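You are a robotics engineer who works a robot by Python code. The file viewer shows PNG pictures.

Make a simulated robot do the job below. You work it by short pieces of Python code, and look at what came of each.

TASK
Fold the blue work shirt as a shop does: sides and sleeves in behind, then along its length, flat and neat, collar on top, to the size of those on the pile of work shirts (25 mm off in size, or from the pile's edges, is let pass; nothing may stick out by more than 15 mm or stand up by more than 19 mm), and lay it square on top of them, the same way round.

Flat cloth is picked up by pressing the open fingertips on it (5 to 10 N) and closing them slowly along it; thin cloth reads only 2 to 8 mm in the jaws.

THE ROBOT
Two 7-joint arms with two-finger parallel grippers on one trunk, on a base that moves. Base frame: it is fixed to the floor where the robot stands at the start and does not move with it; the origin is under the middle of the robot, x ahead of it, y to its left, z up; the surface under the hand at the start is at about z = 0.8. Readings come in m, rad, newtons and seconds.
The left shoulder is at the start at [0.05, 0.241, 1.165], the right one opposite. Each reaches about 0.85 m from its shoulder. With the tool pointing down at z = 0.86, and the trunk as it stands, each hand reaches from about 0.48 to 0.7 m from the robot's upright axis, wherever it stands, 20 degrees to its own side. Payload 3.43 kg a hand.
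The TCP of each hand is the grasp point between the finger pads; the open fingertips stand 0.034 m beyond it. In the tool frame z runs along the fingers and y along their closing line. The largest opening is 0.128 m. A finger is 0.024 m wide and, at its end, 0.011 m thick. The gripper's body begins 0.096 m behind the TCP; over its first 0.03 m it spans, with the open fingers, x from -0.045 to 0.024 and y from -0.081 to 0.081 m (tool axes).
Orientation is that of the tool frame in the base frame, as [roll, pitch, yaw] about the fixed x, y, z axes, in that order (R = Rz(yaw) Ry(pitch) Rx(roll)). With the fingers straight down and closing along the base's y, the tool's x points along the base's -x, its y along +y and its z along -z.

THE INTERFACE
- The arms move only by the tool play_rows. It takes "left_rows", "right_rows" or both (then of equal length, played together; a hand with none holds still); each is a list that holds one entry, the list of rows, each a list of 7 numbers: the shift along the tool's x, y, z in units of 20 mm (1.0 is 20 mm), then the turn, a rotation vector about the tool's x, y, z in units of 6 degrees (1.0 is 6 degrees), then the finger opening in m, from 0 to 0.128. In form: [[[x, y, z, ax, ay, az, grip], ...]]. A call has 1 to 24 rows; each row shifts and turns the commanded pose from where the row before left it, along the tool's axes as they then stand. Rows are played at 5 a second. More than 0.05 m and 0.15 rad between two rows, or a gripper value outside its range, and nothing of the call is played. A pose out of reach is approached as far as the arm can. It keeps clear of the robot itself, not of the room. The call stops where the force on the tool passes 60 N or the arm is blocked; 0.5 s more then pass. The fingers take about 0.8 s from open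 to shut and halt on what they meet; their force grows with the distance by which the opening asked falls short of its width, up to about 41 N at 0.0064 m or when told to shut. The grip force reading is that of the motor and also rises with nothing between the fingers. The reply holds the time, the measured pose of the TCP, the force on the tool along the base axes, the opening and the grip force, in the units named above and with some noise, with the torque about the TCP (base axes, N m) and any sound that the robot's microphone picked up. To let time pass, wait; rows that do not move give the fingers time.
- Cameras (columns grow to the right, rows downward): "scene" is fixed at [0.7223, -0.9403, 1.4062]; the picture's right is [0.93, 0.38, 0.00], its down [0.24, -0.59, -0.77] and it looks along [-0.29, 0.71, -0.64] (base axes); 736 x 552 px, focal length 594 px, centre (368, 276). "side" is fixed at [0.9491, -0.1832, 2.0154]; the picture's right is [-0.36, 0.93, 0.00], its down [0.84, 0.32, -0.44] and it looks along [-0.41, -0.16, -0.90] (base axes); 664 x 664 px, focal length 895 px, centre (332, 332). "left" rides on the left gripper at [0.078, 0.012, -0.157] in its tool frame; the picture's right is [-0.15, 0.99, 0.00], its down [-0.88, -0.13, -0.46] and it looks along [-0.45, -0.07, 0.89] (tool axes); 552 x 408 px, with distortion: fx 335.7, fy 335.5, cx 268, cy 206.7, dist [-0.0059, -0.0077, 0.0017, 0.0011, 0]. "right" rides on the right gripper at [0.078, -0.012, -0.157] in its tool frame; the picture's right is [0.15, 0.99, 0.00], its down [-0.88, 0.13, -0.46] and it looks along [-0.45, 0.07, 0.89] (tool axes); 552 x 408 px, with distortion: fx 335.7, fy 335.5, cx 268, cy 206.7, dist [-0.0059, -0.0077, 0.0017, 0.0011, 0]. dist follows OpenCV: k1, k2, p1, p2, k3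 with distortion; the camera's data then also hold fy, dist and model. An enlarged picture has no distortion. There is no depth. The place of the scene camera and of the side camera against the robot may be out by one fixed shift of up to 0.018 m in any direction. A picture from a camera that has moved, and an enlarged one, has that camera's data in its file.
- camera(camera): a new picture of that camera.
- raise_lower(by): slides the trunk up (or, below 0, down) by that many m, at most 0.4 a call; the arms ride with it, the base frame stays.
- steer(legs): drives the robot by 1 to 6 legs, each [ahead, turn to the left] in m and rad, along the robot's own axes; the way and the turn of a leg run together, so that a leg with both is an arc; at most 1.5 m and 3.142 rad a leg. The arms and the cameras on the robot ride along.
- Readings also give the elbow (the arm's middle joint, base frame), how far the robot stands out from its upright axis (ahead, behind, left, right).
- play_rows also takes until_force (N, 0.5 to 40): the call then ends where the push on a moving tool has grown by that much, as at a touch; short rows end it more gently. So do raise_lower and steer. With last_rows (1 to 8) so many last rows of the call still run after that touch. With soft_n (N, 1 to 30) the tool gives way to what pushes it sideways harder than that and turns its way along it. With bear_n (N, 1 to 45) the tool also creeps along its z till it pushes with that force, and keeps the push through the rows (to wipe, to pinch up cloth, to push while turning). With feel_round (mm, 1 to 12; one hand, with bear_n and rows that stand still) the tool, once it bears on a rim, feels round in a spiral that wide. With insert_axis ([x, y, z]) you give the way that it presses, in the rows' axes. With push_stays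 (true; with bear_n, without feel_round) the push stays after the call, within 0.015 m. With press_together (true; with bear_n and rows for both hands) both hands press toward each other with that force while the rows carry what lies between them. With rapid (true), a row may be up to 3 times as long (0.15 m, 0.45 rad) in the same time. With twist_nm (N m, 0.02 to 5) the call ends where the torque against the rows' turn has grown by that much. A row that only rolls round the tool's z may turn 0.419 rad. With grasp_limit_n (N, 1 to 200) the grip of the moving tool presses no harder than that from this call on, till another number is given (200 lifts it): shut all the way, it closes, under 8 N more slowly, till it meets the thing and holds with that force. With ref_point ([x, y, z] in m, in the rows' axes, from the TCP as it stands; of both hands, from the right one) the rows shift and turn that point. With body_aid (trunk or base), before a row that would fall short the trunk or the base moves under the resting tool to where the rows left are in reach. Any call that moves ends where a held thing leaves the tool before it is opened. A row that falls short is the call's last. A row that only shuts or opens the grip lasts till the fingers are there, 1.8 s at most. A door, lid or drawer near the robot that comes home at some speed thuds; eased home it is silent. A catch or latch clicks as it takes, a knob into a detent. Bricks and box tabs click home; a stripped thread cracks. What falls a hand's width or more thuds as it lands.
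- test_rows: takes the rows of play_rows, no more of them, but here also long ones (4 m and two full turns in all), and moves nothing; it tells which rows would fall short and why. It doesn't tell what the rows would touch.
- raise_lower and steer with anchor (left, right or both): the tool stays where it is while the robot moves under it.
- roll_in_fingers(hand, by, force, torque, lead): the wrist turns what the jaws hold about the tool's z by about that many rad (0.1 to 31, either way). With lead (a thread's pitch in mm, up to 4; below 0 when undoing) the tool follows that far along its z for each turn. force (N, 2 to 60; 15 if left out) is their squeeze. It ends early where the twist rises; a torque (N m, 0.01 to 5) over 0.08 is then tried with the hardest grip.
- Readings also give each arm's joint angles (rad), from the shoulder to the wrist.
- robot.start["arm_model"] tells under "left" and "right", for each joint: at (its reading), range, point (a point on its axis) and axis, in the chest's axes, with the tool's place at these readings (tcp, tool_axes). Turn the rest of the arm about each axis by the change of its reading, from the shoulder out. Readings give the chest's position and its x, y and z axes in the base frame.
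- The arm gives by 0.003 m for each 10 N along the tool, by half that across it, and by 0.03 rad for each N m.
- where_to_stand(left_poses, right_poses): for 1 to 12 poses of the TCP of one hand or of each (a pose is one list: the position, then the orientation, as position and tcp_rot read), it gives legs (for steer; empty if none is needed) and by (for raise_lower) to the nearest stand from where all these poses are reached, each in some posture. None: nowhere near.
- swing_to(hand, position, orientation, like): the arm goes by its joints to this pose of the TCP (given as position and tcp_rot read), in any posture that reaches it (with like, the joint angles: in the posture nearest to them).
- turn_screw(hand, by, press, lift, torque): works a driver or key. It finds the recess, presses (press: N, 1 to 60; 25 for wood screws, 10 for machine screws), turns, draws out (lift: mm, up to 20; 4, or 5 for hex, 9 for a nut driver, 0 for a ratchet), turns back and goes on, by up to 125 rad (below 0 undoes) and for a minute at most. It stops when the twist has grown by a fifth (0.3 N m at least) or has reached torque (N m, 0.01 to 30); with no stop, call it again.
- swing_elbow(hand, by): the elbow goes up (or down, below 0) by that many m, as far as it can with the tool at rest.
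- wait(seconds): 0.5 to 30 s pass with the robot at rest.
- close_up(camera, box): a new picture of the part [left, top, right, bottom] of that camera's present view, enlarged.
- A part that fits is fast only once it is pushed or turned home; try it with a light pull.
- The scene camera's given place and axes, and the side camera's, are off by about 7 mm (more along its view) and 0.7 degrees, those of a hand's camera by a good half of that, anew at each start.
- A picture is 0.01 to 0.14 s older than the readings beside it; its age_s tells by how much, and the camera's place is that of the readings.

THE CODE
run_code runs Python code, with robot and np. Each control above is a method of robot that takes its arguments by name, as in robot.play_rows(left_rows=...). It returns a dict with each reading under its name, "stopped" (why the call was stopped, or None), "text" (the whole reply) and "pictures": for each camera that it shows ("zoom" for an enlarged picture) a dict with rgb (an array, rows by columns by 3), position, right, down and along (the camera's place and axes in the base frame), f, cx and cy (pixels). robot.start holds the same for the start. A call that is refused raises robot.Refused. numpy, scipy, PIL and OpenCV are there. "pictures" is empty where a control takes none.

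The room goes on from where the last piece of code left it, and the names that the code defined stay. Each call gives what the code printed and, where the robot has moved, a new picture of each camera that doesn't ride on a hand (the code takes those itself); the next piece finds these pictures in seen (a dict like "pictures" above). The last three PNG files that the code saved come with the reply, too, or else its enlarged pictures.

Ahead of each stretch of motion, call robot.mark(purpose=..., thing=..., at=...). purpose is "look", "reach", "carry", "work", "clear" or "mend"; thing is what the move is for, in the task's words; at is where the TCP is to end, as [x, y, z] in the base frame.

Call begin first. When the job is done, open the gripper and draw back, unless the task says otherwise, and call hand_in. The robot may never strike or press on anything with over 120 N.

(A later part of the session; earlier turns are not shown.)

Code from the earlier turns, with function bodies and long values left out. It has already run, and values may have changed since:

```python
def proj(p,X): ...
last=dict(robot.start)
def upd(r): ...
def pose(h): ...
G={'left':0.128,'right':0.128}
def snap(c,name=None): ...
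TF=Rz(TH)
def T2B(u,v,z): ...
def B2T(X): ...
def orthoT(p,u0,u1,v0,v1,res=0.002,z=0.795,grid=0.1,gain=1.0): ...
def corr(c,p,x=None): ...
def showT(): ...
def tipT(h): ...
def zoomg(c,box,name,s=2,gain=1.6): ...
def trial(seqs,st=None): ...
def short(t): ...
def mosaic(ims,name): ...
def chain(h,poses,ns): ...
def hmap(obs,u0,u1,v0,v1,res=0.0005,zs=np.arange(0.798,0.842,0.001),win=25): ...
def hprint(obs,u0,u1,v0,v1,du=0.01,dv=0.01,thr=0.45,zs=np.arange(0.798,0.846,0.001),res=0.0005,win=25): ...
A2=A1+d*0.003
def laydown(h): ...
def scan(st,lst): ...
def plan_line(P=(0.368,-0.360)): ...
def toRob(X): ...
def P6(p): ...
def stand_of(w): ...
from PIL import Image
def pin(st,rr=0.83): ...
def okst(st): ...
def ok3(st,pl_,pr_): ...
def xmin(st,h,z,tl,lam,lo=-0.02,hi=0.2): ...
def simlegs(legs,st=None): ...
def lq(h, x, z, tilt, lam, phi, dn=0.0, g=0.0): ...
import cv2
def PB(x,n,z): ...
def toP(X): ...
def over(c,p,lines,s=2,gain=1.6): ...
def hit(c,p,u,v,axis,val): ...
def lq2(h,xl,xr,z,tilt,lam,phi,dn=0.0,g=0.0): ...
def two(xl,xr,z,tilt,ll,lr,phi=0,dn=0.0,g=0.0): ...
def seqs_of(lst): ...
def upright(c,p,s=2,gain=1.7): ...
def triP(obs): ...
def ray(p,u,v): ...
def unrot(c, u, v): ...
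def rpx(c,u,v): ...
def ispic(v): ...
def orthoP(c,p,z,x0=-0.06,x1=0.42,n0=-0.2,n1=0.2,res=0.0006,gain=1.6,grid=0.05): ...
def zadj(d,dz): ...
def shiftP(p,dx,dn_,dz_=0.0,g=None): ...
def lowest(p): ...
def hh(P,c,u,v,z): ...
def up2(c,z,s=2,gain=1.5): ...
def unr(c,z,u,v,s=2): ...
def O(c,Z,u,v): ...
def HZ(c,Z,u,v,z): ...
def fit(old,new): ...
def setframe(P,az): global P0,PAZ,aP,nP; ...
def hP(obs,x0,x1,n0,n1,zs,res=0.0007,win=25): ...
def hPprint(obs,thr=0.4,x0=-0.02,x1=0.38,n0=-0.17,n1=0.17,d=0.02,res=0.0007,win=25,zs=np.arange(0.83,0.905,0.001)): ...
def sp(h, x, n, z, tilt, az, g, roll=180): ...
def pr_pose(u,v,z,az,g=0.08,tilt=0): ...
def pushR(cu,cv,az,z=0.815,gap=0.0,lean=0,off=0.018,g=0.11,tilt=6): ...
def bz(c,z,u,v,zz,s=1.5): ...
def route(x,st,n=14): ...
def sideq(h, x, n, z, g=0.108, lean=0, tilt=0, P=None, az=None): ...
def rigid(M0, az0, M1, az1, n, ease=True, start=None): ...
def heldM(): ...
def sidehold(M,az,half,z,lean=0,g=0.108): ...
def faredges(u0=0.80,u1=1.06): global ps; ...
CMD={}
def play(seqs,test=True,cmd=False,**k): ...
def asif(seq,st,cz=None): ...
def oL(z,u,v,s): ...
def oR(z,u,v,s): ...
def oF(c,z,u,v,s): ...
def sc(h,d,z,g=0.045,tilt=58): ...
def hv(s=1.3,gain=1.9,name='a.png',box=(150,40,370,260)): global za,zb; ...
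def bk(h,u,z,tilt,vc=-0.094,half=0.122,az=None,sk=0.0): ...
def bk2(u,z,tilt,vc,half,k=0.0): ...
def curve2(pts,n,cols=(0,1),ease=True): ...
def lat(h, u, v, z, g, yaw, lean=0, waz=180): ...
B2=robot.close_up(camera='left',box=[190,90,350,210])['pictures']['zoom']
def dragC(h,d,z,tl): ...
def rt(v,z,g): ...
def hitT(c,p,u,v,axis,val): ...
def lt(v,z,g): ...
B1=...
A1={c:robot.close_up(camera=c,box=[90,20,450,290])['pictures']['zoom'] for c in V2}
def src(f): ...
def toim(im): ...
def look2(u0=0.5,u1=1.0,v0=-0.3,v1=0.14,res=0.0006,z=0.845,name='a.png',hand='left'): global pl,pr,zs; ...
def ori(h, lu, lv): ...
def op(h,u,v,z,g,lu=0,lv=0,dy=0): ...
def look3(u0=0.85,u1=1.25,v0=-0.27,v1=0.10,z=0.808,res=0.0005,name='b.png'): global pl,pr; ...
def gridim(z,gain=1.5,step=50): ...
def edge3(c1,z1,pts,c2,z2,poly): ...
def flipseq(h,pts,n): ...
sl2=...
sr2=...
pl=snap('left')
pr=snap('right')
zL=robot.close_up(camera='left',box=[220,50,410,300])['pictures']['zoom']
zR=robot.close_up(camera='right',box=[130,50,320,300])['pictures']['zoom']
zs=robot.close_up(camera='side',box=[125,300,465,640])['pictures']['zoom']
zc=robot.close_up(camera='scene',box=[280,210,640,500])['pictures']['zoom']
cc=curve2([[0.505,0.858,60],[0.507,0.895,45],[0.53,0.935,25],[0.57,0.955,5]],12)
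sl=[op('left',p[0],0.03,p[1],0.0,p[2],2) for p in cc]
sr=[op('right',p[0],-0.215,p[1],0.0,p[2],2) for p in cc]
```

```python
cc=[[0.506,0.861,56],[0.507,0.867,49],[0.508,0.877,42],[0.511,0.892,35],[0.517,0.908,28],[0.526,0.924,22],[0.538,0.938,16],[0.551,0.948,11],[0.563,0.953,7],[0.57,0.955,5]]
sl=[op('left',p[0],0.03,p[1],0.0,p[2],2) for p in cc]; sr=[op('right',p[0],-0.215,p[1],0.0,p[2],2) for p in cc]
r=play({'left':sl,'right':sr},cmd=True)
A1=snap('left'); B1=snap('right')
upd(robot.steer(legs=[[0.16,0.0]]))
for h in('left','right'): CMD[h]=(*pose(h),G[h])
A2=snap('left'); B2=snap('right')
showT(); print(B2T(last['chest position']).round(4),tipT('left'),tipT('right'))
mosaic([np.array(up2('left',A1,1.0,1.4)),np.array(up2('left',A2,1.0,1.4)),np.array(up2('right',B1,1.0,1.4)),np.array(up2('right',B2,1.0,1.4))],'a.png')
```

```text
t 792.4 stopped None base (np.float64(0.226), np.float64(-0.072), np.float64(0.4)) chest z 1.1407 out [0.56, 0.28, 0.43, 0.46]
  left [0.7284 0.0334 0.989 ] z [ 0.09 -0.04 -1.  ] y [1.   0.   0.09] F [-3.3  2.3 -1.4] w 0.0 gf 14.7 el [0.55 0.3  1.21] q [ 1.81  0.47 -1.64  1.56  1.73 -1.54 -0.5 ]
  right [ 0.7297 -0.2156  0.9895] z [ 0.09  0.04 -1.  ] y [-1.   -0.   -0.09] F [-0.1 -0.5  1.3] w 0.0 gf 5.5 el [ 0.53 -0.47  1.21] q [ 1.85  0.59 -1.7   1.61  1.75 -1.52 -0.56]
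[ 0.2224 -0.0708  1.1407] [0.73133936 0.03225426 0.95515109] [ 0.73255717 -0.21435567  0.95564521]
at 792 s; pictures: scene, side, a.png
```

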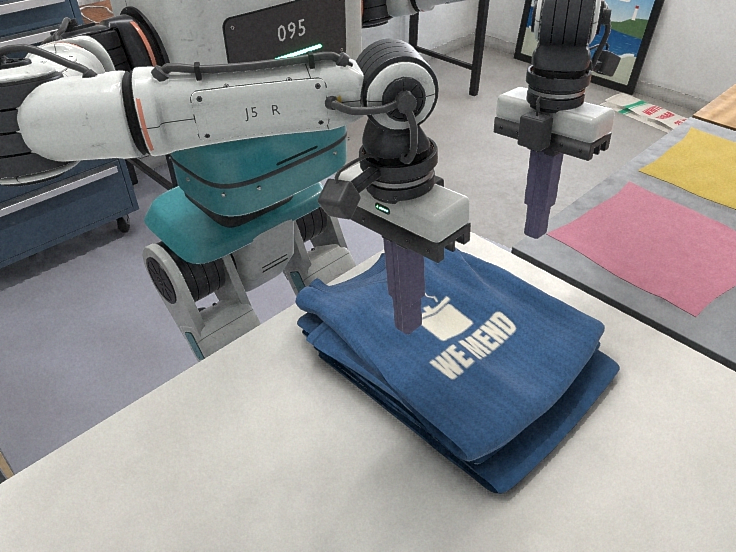

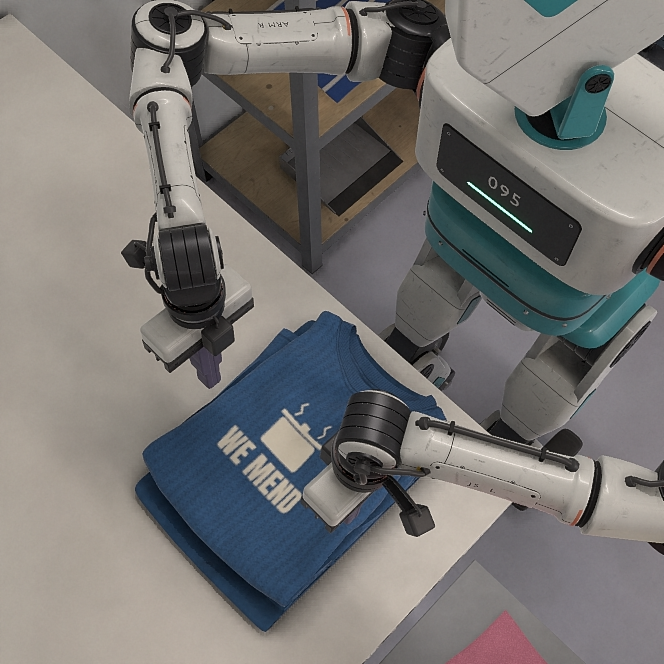

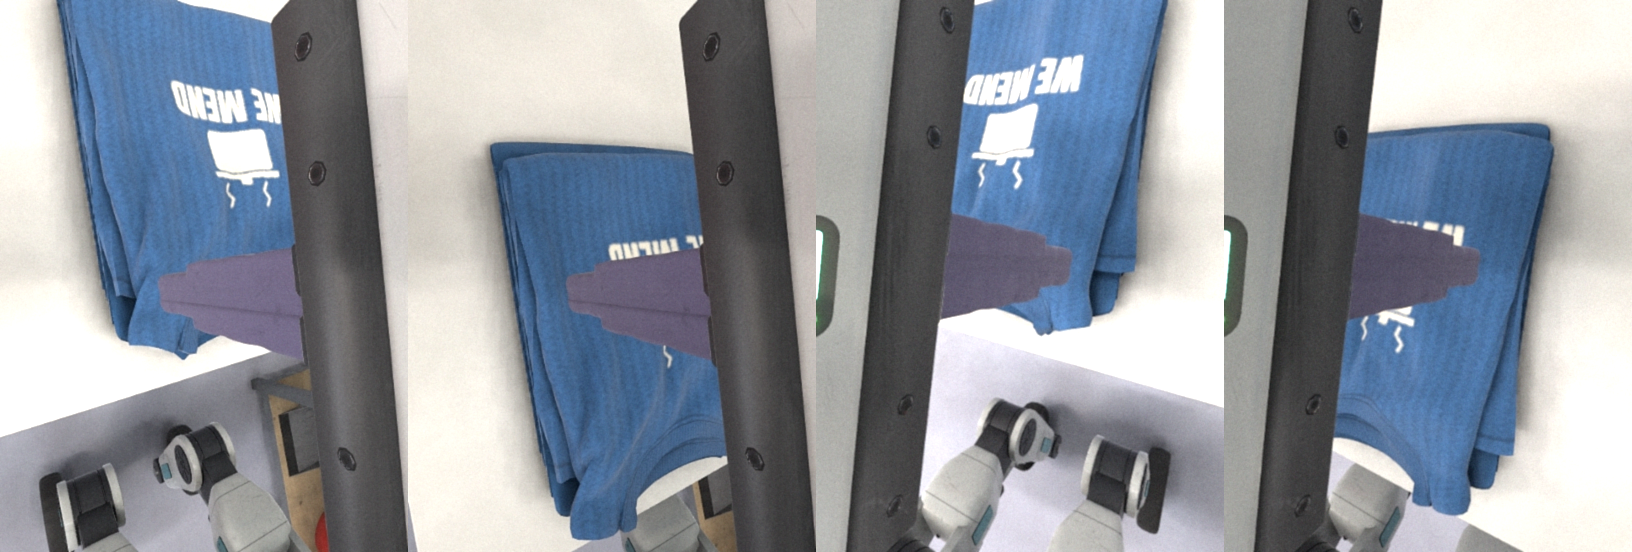

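```python
def tiles(c,boxes): return [(c,robot.close_up(camera=c,box=b)['pictures']['zoom']) for b in boxes]
HB=[[x,y,x+200,y+148] for x in (0,176,352) for y in (40,170)]
def hmv(groups,u0,u1,v0,v1,res=0.0005,zs=np.arange(0.834,0.89,0.001),win=25,frame=None):
    U,V=np.meshgrid(u1-(np.arange(int((u1-u0)/res))+0.5)*res,v1-(np.arange(int((v1-v0)/res))+0.5)*res,indexing='ij')
    if frame is None: XY=np.stack([U,V,0*U],-1)@TF.T
    else: XY=frame(U,V)
    prep=[]
    for g in groups:
        L=[]
        for c,p in g:
            im=p['rgb'].astype(np.float32); R_,G_,B_=im[...,0],im[...,1],im[...,2]
            m=((B_>R_*1.45)&(G_>R_*1.2)&(B_>30)).astype(np.uint8)
            m=cv2.erode(cv2.morphologyEx(m,cv2.MORPH_CLOSE,np.ones((3,3),np.uint8)),np.ones((5,5),np.uint8))
            L.append((corr(c,p),np.log(B_+G_+10),m.astype(np.float32)))
        prep.append(L)
    SC=[];NN=[]
    for z in zs:
        X=XY.copy(); X[...,2]=z; ims=[]
        for L in prep:
            acc=np.zeros(U.shape,np.float32); w=acc.copy()
            for pc,I,m in L:
                q=proj(pc,X.reshape(-1,3)).reshape(*U.shape,2).astype(np.float32)
                mm=(cv2.remap(m,q[...,0],q[...,1],cv2.INTER_LINEAR,borderValue=0)>0.99).astype(np.float32)
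                if mm.sum()<50: continue
                J=cv2.remap(I,q[...,0],q[...,1],cv2.INTER_LINEAR)*mm
                f=lambda s: cv2.GaussianBlur(J,(0,0),s)/(cv2.GaussianBlur(mm,(0,0),s)+1e-6)
                d=np.clip(f(1.0)-f(4.0),-0.04,0.04); acc+=d*mm; w+=mm
            ims.append((acc/np.maximum(w,1),(w>0).astype(np.float32)))
        s=0;n=0
        for i in range(len(ims)):
            for j in range(i):
                m=ims[i][1]*ims[j][1]; a=ims[i][0]*m; b=ims[j][0]*m; k=(win,win)
                cov=cv2.blur(m,k); cov=cov*(cov>0.3)
                s=s+cov*cv2.blur(a*b,k)/np.sqrt(np.maximum(cv2.blur(a*a,k)*cv2.blur(b*b,k),0)+1e-14); n=n+cov
        SC.append(s/(n+0.5)); NN.append(n)
    SC=np.array(SC); SC=np.array([cv2.blur(s,(9,9)) for s in SC])
    return zs[SC.argmax(0)],SC.max(0)
def hshow(H,S,u0,u1,v0,v1,res=0.0005,du=0.01,dv=0.01,thr=0.3,ref=0.836):
    vs=np.arange(v1-dv/2,v0,-dv); print('     ',' '.join('%4.0f'%(v*1000) for v in vs))
    for u in np.arange(u1-du/2,u0,-du):
        print('%.3f'%u,' '.join(('%4.0f'%((H[int((u1-u)/res),int((v1-v)/res)]-ref)*1000) if S[int((u1-u)/res),int((v1-v)/res)]>thr else '   .') for v in vs))
import time; t0=time.time()
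TL=tiles('left',HB); TR=tiles('right',HB)
H,S=hmv([TL,TR,[('left',A1)],[('right',B1)],[('side',zs)],[('scene',zc)]],0.495,0.885,-0.245,0.055,res=0.0007,win=19)
print(time.time()-t0)
hshow(H,S,0.495,0.885,-0.245,0.055,res=0.0007)
```

```text
20.4677996635437
        50   40   30   20   10   -0  -10  -20  -30  -40  -50  -60  -70  -80  -90 -100 -110 -120 -130 -140 -150 -160 -170 -180 -190 -200 -210 -220 -230 -240
0.880    .    .    .    .    .    7   13    8    3    1   38   29   28   28   18   15   15   20   15   16   20   19   18   18    9    9    9    .    .    .
0.870    .    .    .   14   13    .    .   12   12   12   12   28   10    9    8    9   10   10   11   12   13   14   14   14   13   12    .    8    .    .
0.860    .   10   18   18   16    .   17   15   15    .    .    .    .   48    .    .    .   47    .    .    .    .    .   15   14   13   12   25    8    .
0.850    .   18    .    .    .    .    .   22   21   22   21   19   17   17   16   16   19   21   23   25   25   25   26    .    .    .   25    .    .    .
0.840    .   27   28   28    .   23   23   23   23   23   49   48   15   15   15   15   18    .   48   26   26   25   25   26    .    .   26   26    .    .
0.830    .   15   27   26   13   23   21   21   22   22   20   17   14   14   14   15    .   20    .   26   26   25   24   25   25   25   25   26   26   54
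0.820    .   26   24   25   21   20   20   21   21   20   18   16   14   14   14   15    .    .    .   26   25   24   24   25   25   25   25   26   26   54
0.810    .   26   24   32   20   19   19   20   19   18   17   15   14   14   14   15   17    .    .   26   24   23   23   25   26   25   25   26   26   35
0.800    .   21   24   21   19   18   18   17   19   18   16   15   14   14   14   15   17    .    .   26   24   23   23   25   27   26   25   26   26   33
0.790   23   22   24   21   19   18   17   17   18   18   46   15   15   14   15   15   17    .   26   26   24   23   24   26   27   26   26   26   54   34
0.780   22   22   30   23   20   18   19   18   18   47   46   47   15   15   15   16   51   45   45   26   24   24    .   26   27   27   26   26    7   33
0.770   21   21   31   24   20   19   19   18   49   48   54   33   54   33   41   33   51   45   46   41   54    .    .   28   28   27   26   25    7   54
0.760   24   23   32   26   21   20   20   21   48   42    .    .    .   48   49    .    .    .   52    .    .    .    .   28   28   27   26   25   54    .
0.750   35   24   33   26   21   20   21   22    .    .    .    .    .    .    .    .    .    .    .    .    .    .    .   17   28   27   26   10    8    .
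0.740   35   23   33   26   21   12   14   26   27    .    .    .    .    .    .    .    .    .    .    .    .    .    .   29   28   27   26   10    8    .
0.730   34   24   33    .   22   22    .   19   29   29    .    .   20    .    .    .    .    .    .   30   29   29   28   28   28   26   26   10    7   28
0.720   32   24   33   27   24   22   23    .   30   29   49    .    .    .    .    .    .    .    .    .   30   29   28   28   27   26   25    9    8   34
0.710   16   21   33   27   24   23    .    .   30   29    .    .   53    .    .    .    .    .    .   45   31   31   29   28   28   27   25    9    9   40
0.700   22   21   32   31   24   24   26    .    .    .    .    .    .    .    .    .    .    .    5    .   21   32   29   15   27   27   25   20    1   39
0.690   31   22   32   26   26   18   29   30   29   30   30    .    1    .    .    .    .    .    .   11   22   34   30   27   26   24   24   18    0   41
0.680   22   22   32   30   26   24   31   31   29   30   31   31   -2    .    .    .    .    .    .   22   22   35   32   27   24   23   23   17   -2   46
0.670   22   21   31   31   25   26   36   34   29   30   32   33   -2    .    .    .    .    .    .   24   35   35   33   28   24   23   24   18   -2   49
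0.660   15   21   31   27   27   28   38   33   30   30   32   34   34    .    .    6   31   31    .   31   23   34   33   14   24   24   25   18   -2    .
0.650   21   21   29   29   27   33   28   29   30   30   33   35   34    .   31   31   31   30    .   21   32   33   32   29   26   25   26   19   18    .
0.640   15   19   28   29   29   40   38   30   30   31   33   35   -1   28   30   30   30   28   27   28   29   32   31   29   26   26   26   20   19   32
0.630   12   11   10   47   39   39   36   31   30   31   35    .   28    .   30   29   28   26   25   25   27   31   32   31   28   29   14   20   19   35
0.620    .   16   16   38   40   39   35   32   30   33   34    .   27   26   29    .   23   23   23   25   28   32   33   33   33   34   16    1    9   36
0.610    .    4   17   35   40   38   36   33   32   33   33   28   26   25    .    .   21   21    .    .   30   34   34   35   35   34   18    2    8    6
0.600   14    4   16   35   39   39   35   34   33   32    .   24   24   24    .   20   20   24   26    .   33   34   35   35   35   32   17    7    7    6
0.590    .    4   16   33   36   35   35   35   -2    .    .   22   22   21   20   22   -1   28   29   31   32   32   32   32   32   30   15    9    8    6
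0.580    .   15   16   31   34   34   34    .    .   20   19   19   20   19   21   24   27   28   28    .    .   29   28   28   29   28   22    7    7    5
0.570    .   14   28   30   32   33    .    .   19   17   17   18   19   24   21   22   22   22   22   25   25   25   26   26   26   28   19    6    6    .
0.560    .   12   23   27    .    .   49   20   17   16   16   17   17   19   20   21   20   20    .    .   21   22   22   24   25   27   21    0   12    .
0.550    .    4   26   27   25   24   22   19   17   15   13   15   16   16    .    .    .    .    .    .    .   20   21   22   24   25   21   -2   -2    .
0.540    .   32   31   30   27   24   22   20   16   13   13   17   16    .    .    .    .    .   10   11    .   19    .    .   24   26   26   -2    .    .
0.530    .    .    .   32   29   26   26    .   14   13    9    9    6    3    1   -1    .    .    .    .    .    .    .    .   26   28   28    .    .    .
0.520    .    .    .    .    .   26   26    .    .    .    .    .    .    .    .    .    .    .    .    .    3    .    .   26   26   27    .    .    .    .
0.510    .    .    .    .    .    .    .    .    .    .    .    .    .    .    .    .    .    .    .    .    .    .    .    .    .    .    .    .    .    .
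0.500    .    .    .    .    .    .    .    .    .    .    .    .    .    .    .    .    .    .    .    .    .    .    .    .    .    .    .    .    .    .
at 792 s; pictures: 3275_zoom.png, 3276_zoom.png, 3277_zoom.png
```

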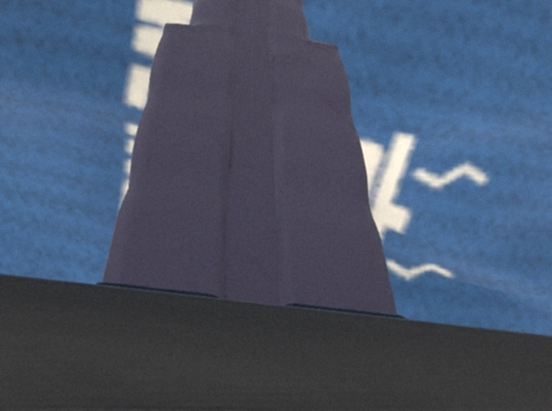

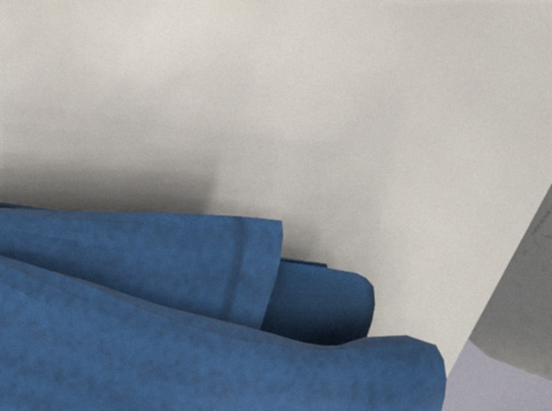

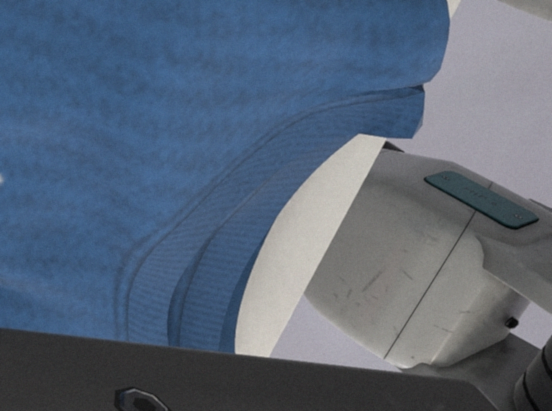

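```python
zl=robot.close_up(camera='left',box=[0,60,300,282])['pictures']['zoom']
zr=robot.close_up(camera='right',box=[252,60,552,282])['pictures']['zoom']
def enh(a):
    a=np.array(a).astype(np.float32); m=np.median(a[...,2]); return np.clip((a-m*0.25)*170/(m*0.75),0,255).astype(np.uint8)
mosaic([enh(up2('left',zl,1.7,1.0)),enh(up2('right',zr,1.7,1.0))],'a.png')
import matplotlib
```

```text
Traceback (most recent call last):
  File "code347", line 7, in <module>
    import matplotlib
ModuleNotFoundError: No module named 'matplotlib'
at 792 s; pictures: a.png
```

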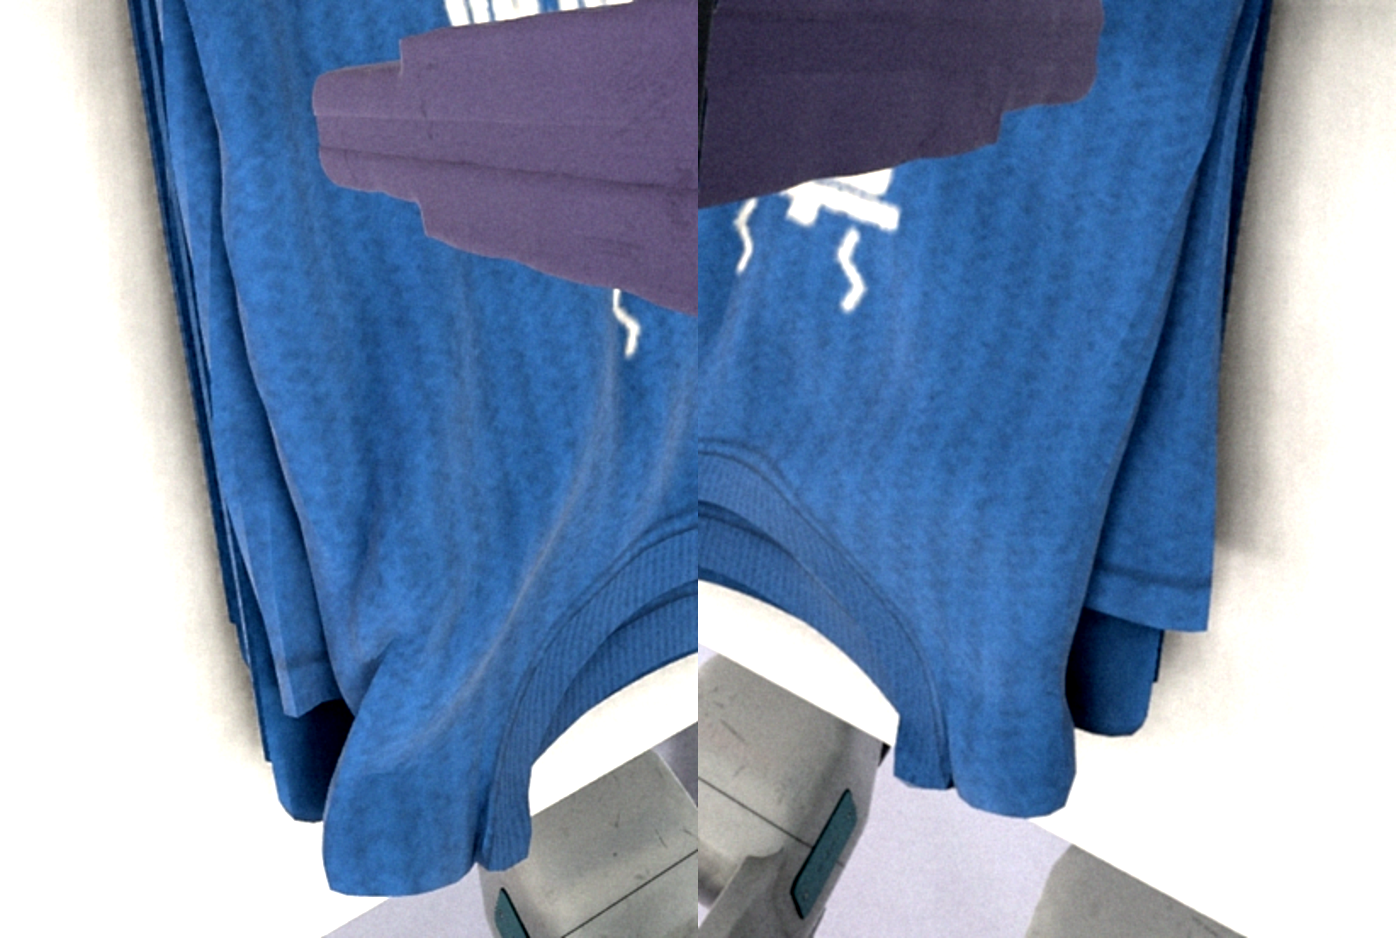

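```python
robot.mark(purpose='work',thing='folded blue work shirt (smooth it flat)',at=T2B(0.62,0.04,0.92).tolist())
def stroke(h,pts,n,g,lu=0,lv=0,dy=0):
    return [op(h,p[0],p[1],p[2],g,lu,lv,dy) for p in curve2(pts,n,cols=(0,1,2),ease=False)]
sl=chain('left',[op('left',0.62,-0.018,0.885,0.02,0,3)],[7])+stroke('left',[[0.62,-0.018,0.885],[0.62,-0.012,0.866],[0.62,0.005,0.858],[0.62,0.028,0.856],[0.62,0.036,0.862],[0.62,0.04,0.885]],12,0.02,0,3)+[op('left',0.62,0.04,0.905,0.02,0,3),op('left',0.62,0.04,0.925,0.02,0,3)]
sr=chain('right',[op('right',0.612,-0.168,0.885,0.02,0,3)],[7])+stroke('right',[[0.612,-0.168,0.885],[0.612,-0.174,0.864],[0.612,-0.19,0.857],[0.612,-0.212,0.854],[0.612,-0.22,0.86],[0.612,-0.224,0.885]],12,0.02,0,3)+[op('right',0.612,-0.224,0.905,0.02,0,3),op('right',0.612,-0.224,0.925,0.02,0,3)]
print(short(trial({'left':sl,'right':sr})))
r=play({'left':sl,'right':sr},cmd=True)
showT()
def measure(u0=0.495,u1=0.885,v0=-0.245,v1=0.055,extra=[],fixed=True,**k):
    global H,S,TL,TR,zs,zc
    TL=tiles('left',HB); TR=tiles('right',HB); g=[TL,TR]+extra
    if fixed:
        g+=[tiles('side',[[x,y,x+180,y+180] for x in(125,285) for y in(300,460)]),tiles('scene',[[x,y,x+190,y+143] for x in(280,450) for y in(215,345)])]
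    H,S=hmv(g,u0,u1,v0,v1,res=0.0007,win=19,**k)
    hshow(H,S,u0,u1,v0,v1,res=0.0007)
measure(0.495,0.735)
look2(0.45,0.95,hand=None,z=0.86)
mosaic([enh(up2('left',pl,1.5,1.0)),enh(up2('right',pr,1.5,1.0))],'b.png')
zc=zoomg('scene',[260,180,660,510],'c.png',1.5,1.4)
```

```text
every row is in reach
t 797.5 stopped None base (np.float64(0.224), np.float64(-0.073), np.float64(0.5)) chest z 1.1414 out [0.46, 0.28, 0.47, 0.51]
  left [0.6198 0.0411 0.9592] z [ 0.   -0.06 -1.  ] y [ 1. -0.  0.] F [-1.4  3.1 -1. ] w 0.0191 gf 0.0 el [0.53 0.34 1.2 ] q [ 1.79  0.64 -1.65  1.97  1.77 -1.5  -0.25]
  right [ 0.6121 -0.2249  0.9586] z [-0.    0.05 -1.  ] y [-1.  0.  0.] F [ 0.  -0.5  1.3] w 0.0191 gf 0.1 el [ 0.5  -0.52  1.2 ] q [ 1.83  0.79 -1.7   2.05  1.78 -1.49 -0.32]
        50   40   30   20   10   -0  -10  -20  -30  -40  -50  -60  -70  -80  -90 -100 -110 -120 -130 -140 -150 -160 -170 -180 -190 -200 -210 -220 -230 -240
0.730    0    9   34   54   19   51   21   30   54   24   22   23   24   24   20    .    .   25    .    .    .   11   28   15   29   28   24    3    1   48
0.720    .   32    .   54   19   18   27   30   28   24   25   25    .    .    .    .    .    .   28    .   16   28    2   16   29    .   23    2   15   50
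0.710    .   32   20   54   19   27    .    .   27   25   26    .    .    .    .    .    .    .    .   26    .    2   32   31    .    .   22    2   14   51
0.700    2   32   31   25   21   29   30    .   27    .   28    .    .    .    .    .    .    .    .    .    5   32   17    .   26   11   23    2    6    .
0.690    .   31   30    .   25   32   31   28   28   30    .    .    .    .    .    .    .    .    .    6    6   18   26   13   12   23    0   16    6    .
0.680   21   30   28   24   25   32   30   28   28   30   29    .    .    .    .    .    .    .   34   20   32   28   26   23   22   22   23   15    6    .
0.670   20   29   54   25   27   30   29   27   28   29   28    .    .    .    .    .    .   50   10   19   31   29   25   23   22   23   22    3   41   41
0.660   15   29   26    2   28   27   27   26   27   29   29    .    .    .    .    .    .   30   32   19   30    .   24   22   22   23   23    2   12   42
0.650   22   27   27   28   27   26   26   25   37   28   29   30    .    .   26   26    .   30   30   29    .   25   23   22   22   23    2    2    .    .
0.640   34   30   29   37   27   26   26   25    .   28   29    .    .   24   25   54   27   28    .    .   24   24   23   22   21   22    2    3    .   51
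0.630   30   27    .   16    4    4    .   25   25   26   27   24   23   23   24   25   26   52   22   23   24   24   23   22   22   36    4    5    .   47
0.620    .   18   18   27   35   27   26   24   24   24   24   22   21   22    .    .    .   11   21   22   24   24   23   23   23   25    5    6    8   46
0.610    .    .   26   27   35   27   16   16   23   23   21   20   20   21   20   20   20   20   20   22   23   24   23   23   25   25    7    7    7    4
0.600   29   29   18    .    .    .    8    7   21   20   20   19   19   18   18   18   18   19   43   22   22   23   23   23   25   26    8    7    6    4
0.590   28   29    .    .    .    .    .    .   21   19   18   18   18   17   18   19   20   20   21   21   21   21   22   23   24   25    8    6    5    3
0.580    .   32   33   21    .    .    .    .    .   17   17   17   18   16   18   19   20   20   20   20   21   21   22   11    .   26    9    6    5    3
0.570    .   30   22   22    .    .    .    .    .    4    5   17   17   15   17    .   20   20   19   20   21    .    .    .    .    9   18    5    4    .
0.560    .    .    .    .    .    .    .    .    .    .    .   17   17   16   15   15    .    .   19   19   20    .    .    .   28    8    5    .   -2    .
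0.550    .    .    .    .    .    .   18    .    .    .    .   15   18    .    .    .   15   15    .    .    .    .    .   26   28    .    .   29   -2    .
0.540    .   22   22    .   20   19   18   16   11    .    .    2    2   12    .    .    .    .   13    .    .    .   23   25   27    4    .    .    .    .
0.530    .   21   21   19   19   18   18    .   12    .    .    2    .    .    .    .    .    .    .    .   16    .   24   26   26   27    .    .    .    .
0.520    .    .    .   19   18    .    .    .    .    .    .    .    .    .    .    .    .    .    .    .    .    .   26   27    .    .    .    .    .    .
0.510    .    .    .    .   18    .    .    .    .    .    .    .    .    .    .    .    .    .    .    .    .    1    .    .    .    .    .    .    .    .
0.500    .    .    .    .    .    .    .    .    .    .    .    .    .    .    .    .    .    .    .    .    .    .    .    .    .    .    .    .    .    .
at 798 s; pictures: scene, side, a.png, b.png, c.png
```

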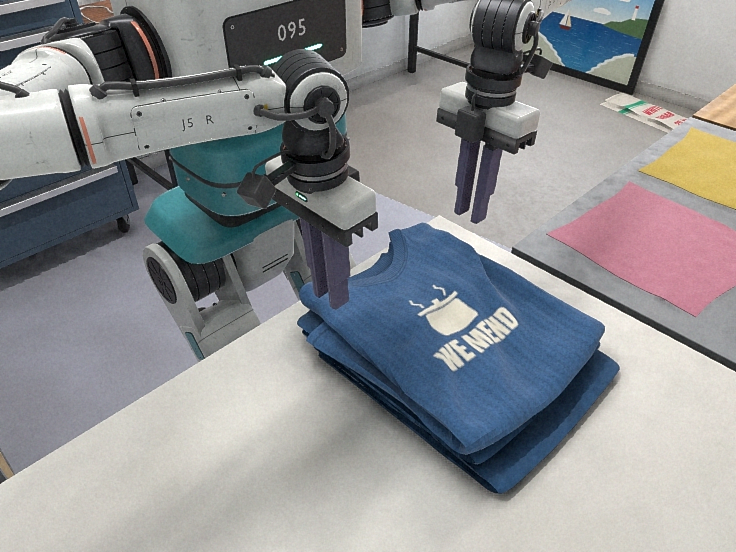

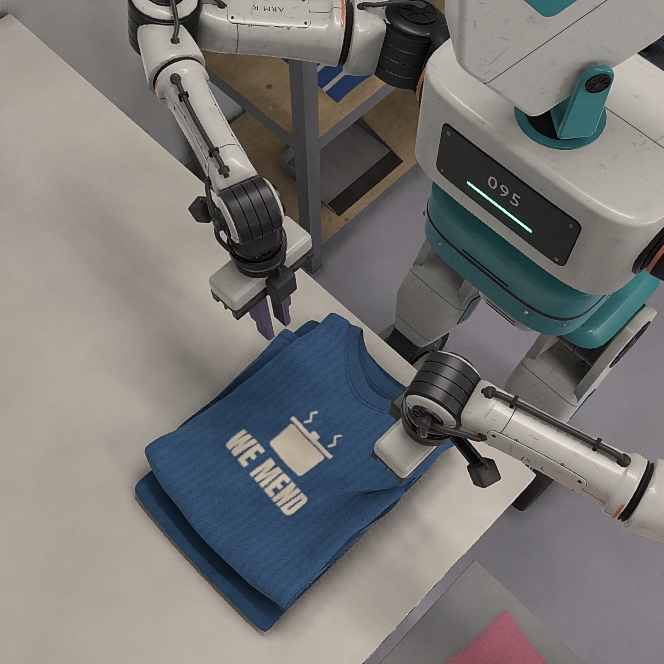

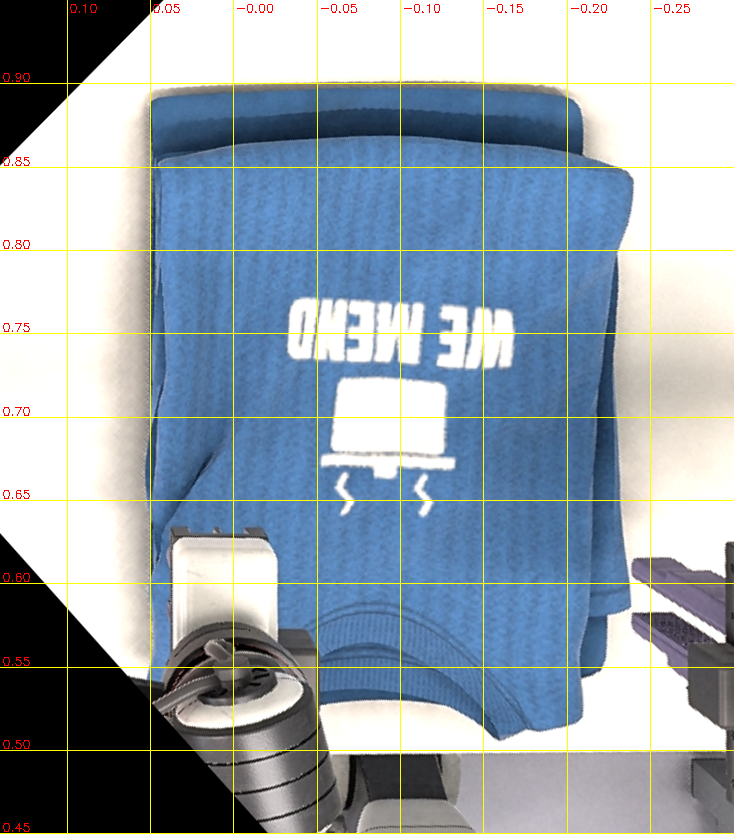

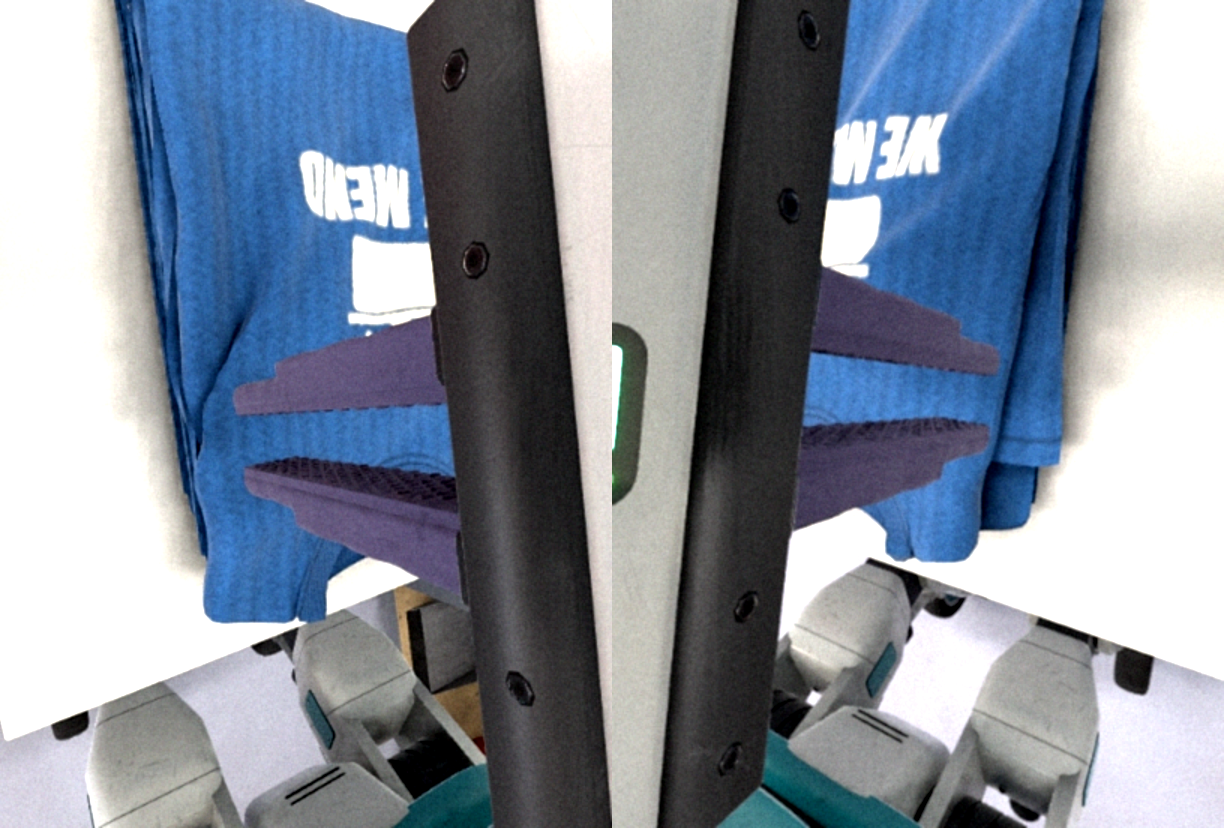

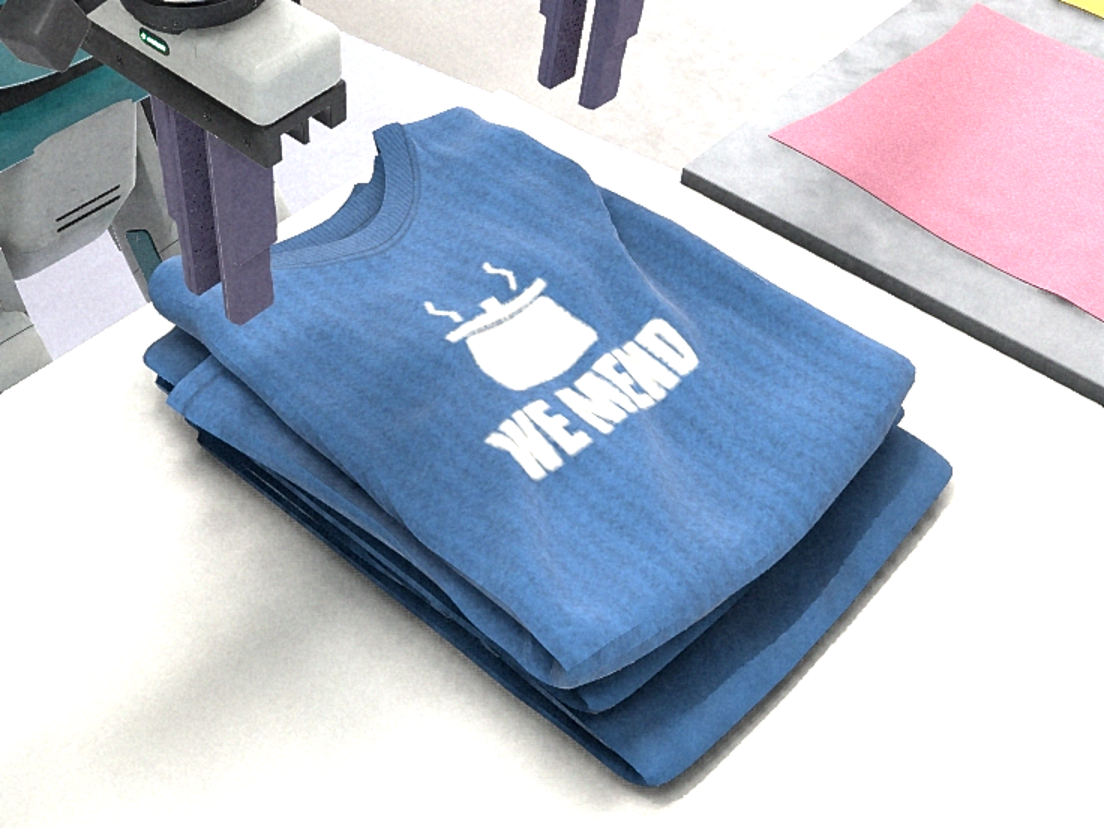

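```python
def mos_ortho(T,u0,u1,v0,v1,res,z,grid=0.02):
    out=None
    for c,p in T:
        a=toim(orthoT(corr(c,p),u0,u1,v0,v1,res,z,grid,1.4)); b=toim(orthoT(corr(c,p),u0,u1,v0,v1,res,z,10,1.0))
        m=cv2.erode((b.sum(-1)>0).astype(np.uint8),np.ones((3,3),np.uint8))>0
        if out is None: out=a.copy()
        out[m]=a[m]
    return out
look3(0.48,0.9,-0.26,0.08,z=0.858,res=0.0005,name='a.png')
H,S=hmv([TL,TR,tiles('side',[[x,y,x+180,y+180] for x in(125,285) for y in(300,460)]),tiles('scene',[[x,y,x+190,y+143] for x in(280,450) for y in(215,345)])],0.625,0.885,-0.245,0.055,res=0.0007,win=25,zs=np.arange(0.846,0.882,0.001))
hshow(H,S,0.625,0.885,-0.245,0.055,res=0.0007,thr=0.25)
Image.fromarray(mos_ortho(TL,0.49,0.8,-0.06,0.08,0.0003,0.858)).save('b.png')
```

```text
50   40   30   20   10   -0  -10  -20  -30  -40  -50  -60  -70  -80  -90 -100 -110 -120 -130 -140 -150 -160 -170 -180 -190 -200 -210 -220 -230 -240
0.880    .    .    .    .    .   11   13   23   17   10   27   25   31   23   21   20   20   14   18   20   10   10   34   33   27   18    .    .    .    .
0.870    .    .    .    .    .    .    .   23   25   36   27   25   24   25   23   17   16   16   16   16   18    .    .    .   27    .    .    .    .    .
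0.860    .    .    .    .    .    .   30   20   29    .   28   29   26   26   26   25   16   18   17   17   18   23   23   24   23   23    .    .    .    .
0.850    .    .    .    .    .    .    .    .    .    .    .    .   17   18   17   46   16   36   38    .    .   38   38   25   23    .   35   35    .    .
0.840    .    .    .   36   45   23   22   30   22    .    .    .   16   16    .   45   36   36   39    .   14   38   15    .    .    .   31   34    .    .
0.830    .   29   26   34   23   22   21   30   21   21    .   46   14   14   14   14    .    .    .    .   15   15   15   12    .    .    .    .    .    .
0.820    .    .   25   23   30   11   19   20   20   18   17   46   13   14   14   14   37   38    .    .   38   13   13   25   25    .    .   11   10    .
0.810   40   39   25   22   29   19   27   27   18   18   44   44   13   14   14    .    .    .    .    .   13   23   23   24    .    .    .   22   11    .
0.800   45   25   25   32   19   19   27   26   18   45   44   15   36   37   14    .    .    .    .    .   10   23   23    .    .    .    .   10   10   15
0.790   45   28   25   21   20   19   18   16   16   16   16   16   15   15    .   25    .    .    .   25   11   23   23    .    .    .   34   10   20    .
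0.780    .   25   25   22   20   19   19   17   46   45   39   39   15   15   25   25   25   25   25   24   23   23    .    .    .   34    .   19   19    .
0.770   46   22   26    .   20   19   18   17   46   46    .    .   16   15    .   25   25   25   25   25   24    .   39    .   33    .   27   18   18    .
0.760   23   17   28   27   20   19   17   46   46    .    .    .    .    .    .    .    .   25    .    .    .    .   33   33    .    .   26   17   17    .
0.750   22   18   28   27   20   18   17   27   27    .    .    .    .    .    .    .    .   24    .    .    .    .   32    .   27   26   26   16   16    .
0.740   10   19   19   27   19   18   19   29   30    .    .    .    .    .    .    .    .   25    .    .    .   17   16   28   27   27   25   16   15   46
0.730    .   26   34    .   19   18   20   30   30   23   22   23   24    .   20   21   25   25    .    .    .   28   28   15   28   28   24   16   15   46
0.720    .   33    .    .   18   18   28   30    .   24   24   25    .    .    .    .    .    .   28   15   16   28   29   16   16    .   22   15   15   46
0.710   18   33   20    .   19   19   28    .   26   25   27   27    .    .    .    .    .    .   26   27    .   32   32   31    .   24   22   15   14    .
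0.700   23   32   31    .   21   29   30    .   27    .   28    .    .    .    .    .    .    .    .    .    .   32   17    .   14   24   13   15    .    .
0.690   23   31   30   24   25   32   31   28   28   30    .    .    .    .    .    .    .    .    .    .   33   17   27   13   23   23   13   15    .    .
0.680   21   30    .   24   25   31   30   28   28   29   29    .    .    .    .    .    .    .   34   34   19   28   26   23   22   23   22   16    .    .
0.670   16   29   26   25   27   29   28   27   28   29   29    .    .    .    .    .    .    .   10   19   31    .   25   23   22   23   22   15   41   39
0.660   15   28   26   26   28   27   27   26   27   29   29    .    .    .    .    .    .   30   31   19   31    .   12   22   22   23   23   14   14   40
0.650   23   27   27   28   27   27   26   26   37   29   29   29    .    .   26   26    .   30   30   29    .   25   23   22   22   23   14   15    .    .
0.640   22   27   28   28   27   26   26   25    .   28   28    .   25   24   25   26   27    .    .   24   24   24   23   22   22   22   16   16    .    .
0.630   30   27   27   16   16   15    .   25   25   16   45   25   23   23   24   26   26   25   23   23   24   24   22   22   22   23   35   17    .   46
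at 798 s; pictures: a.png, b.png
```

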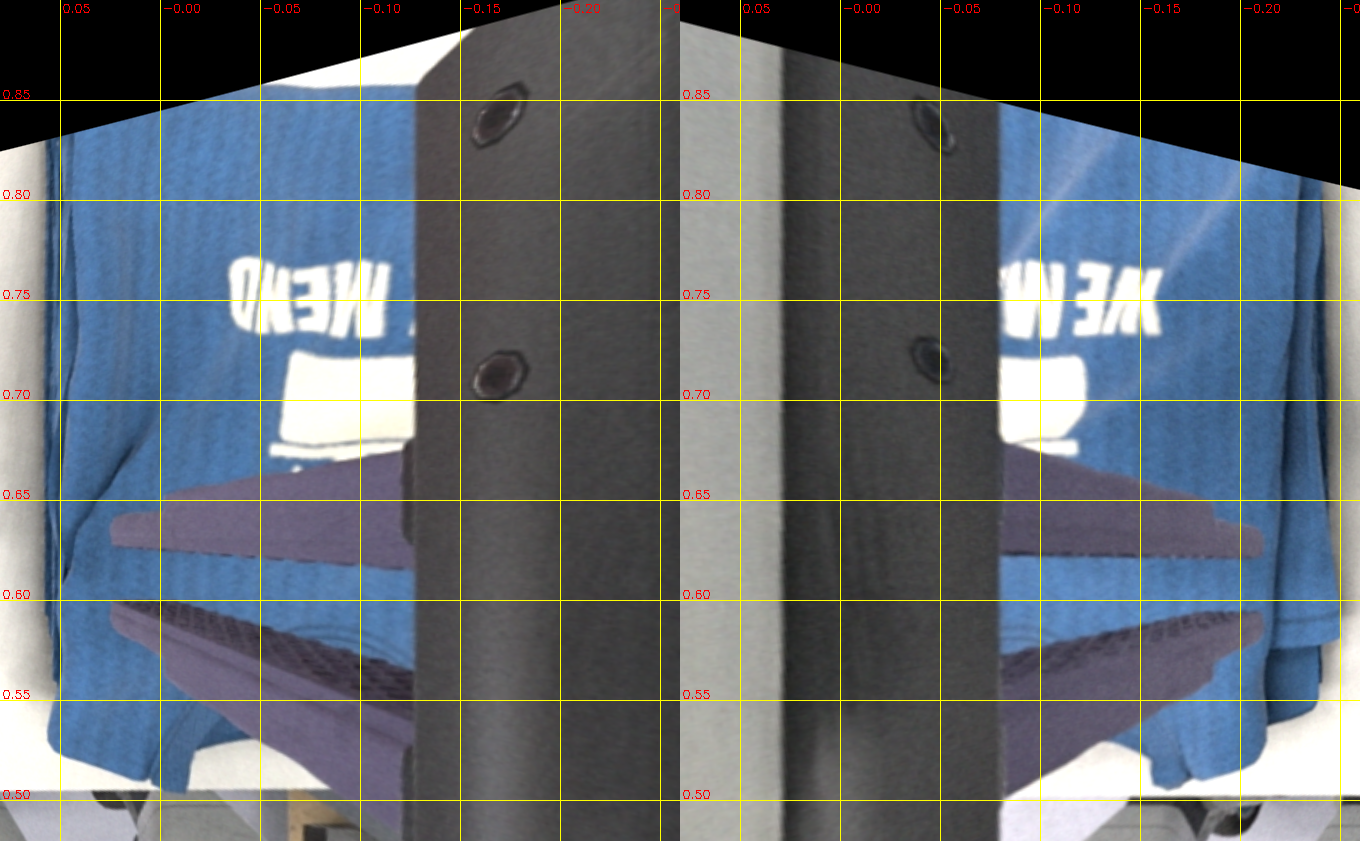

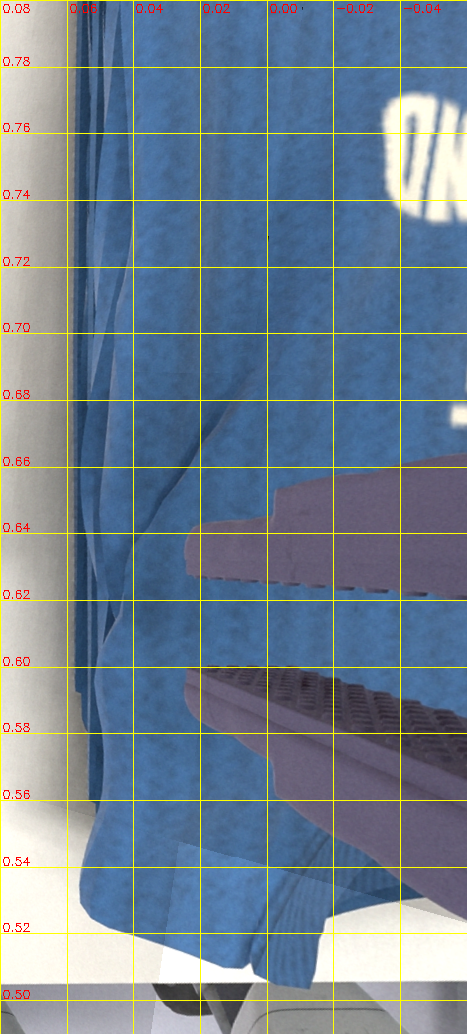

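```python
robot.mark(purpose='mend',thing='folded blue work shirt (centre the collar end)',at=T2B(0.615,-0.197,0.886).tolist())
sr=chain('right',[op('right',0.615,-0.183,0.885,0.09,2,2),op('right',0.615,-0.183,0.8515,0.09,2,2),op('right',0.615,-0.197,0.8515,0.09,2,2),op('right',0.615,-0.198,0.885,0.09,2,2),op('right',0.66,-0.22,0.93,0.03,0,2)],[5,3,4,2,4])
sl=chain('left',[op('left',0.74,0.05,0.94,0.0,0,3)],[18])
print(short(trial({'left':sl,'right':sr})))
r=play({'left':sl,'right':sr},cmd=True)
showT()
look2(0.45,0.95,hand=None,z=0.86)
look3(0.48,0.9,-0.26,0.08,z=0.858,res=0.0005,name='b.png')
zc=zoomg('scene',[260,180,660,510],'c.png',1.5,1.4)
```

```text
every row is in reach
t 801.6 stopped None base (np.float64(0.224), np.float64(-0.073), np.float64(0.5)) chest z 1.1407 out [0.58, 0.28, 0.43, 0.49]
  left [0.7396 0.0508 0.9738] z [ 0.   -0.06 -1.  ] y [ 1. -0.  0.] F [-2.1  2.2 -0.2] w 0.0 gf 24.3 el [0.55 0.3  1.19] q [ 1.76  0.48 -1.64  1.44  1.77 -1.57 -0.62]
  right [ 0.6591 -0.2207  0.964 ] z [ 0.    0.04 -1.  ] y [-1.  0. -0.] F [-0.1  0.8  0.8] w 0.0754 gf 0.2 el [ 0.52 -0.49  1.2 ] q [ 1.84  0.7  -1.71  1.86  1.79 -1.51 -0.43]
at 804 s; pictures: scene, side, a.png, b.png, c.png
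```

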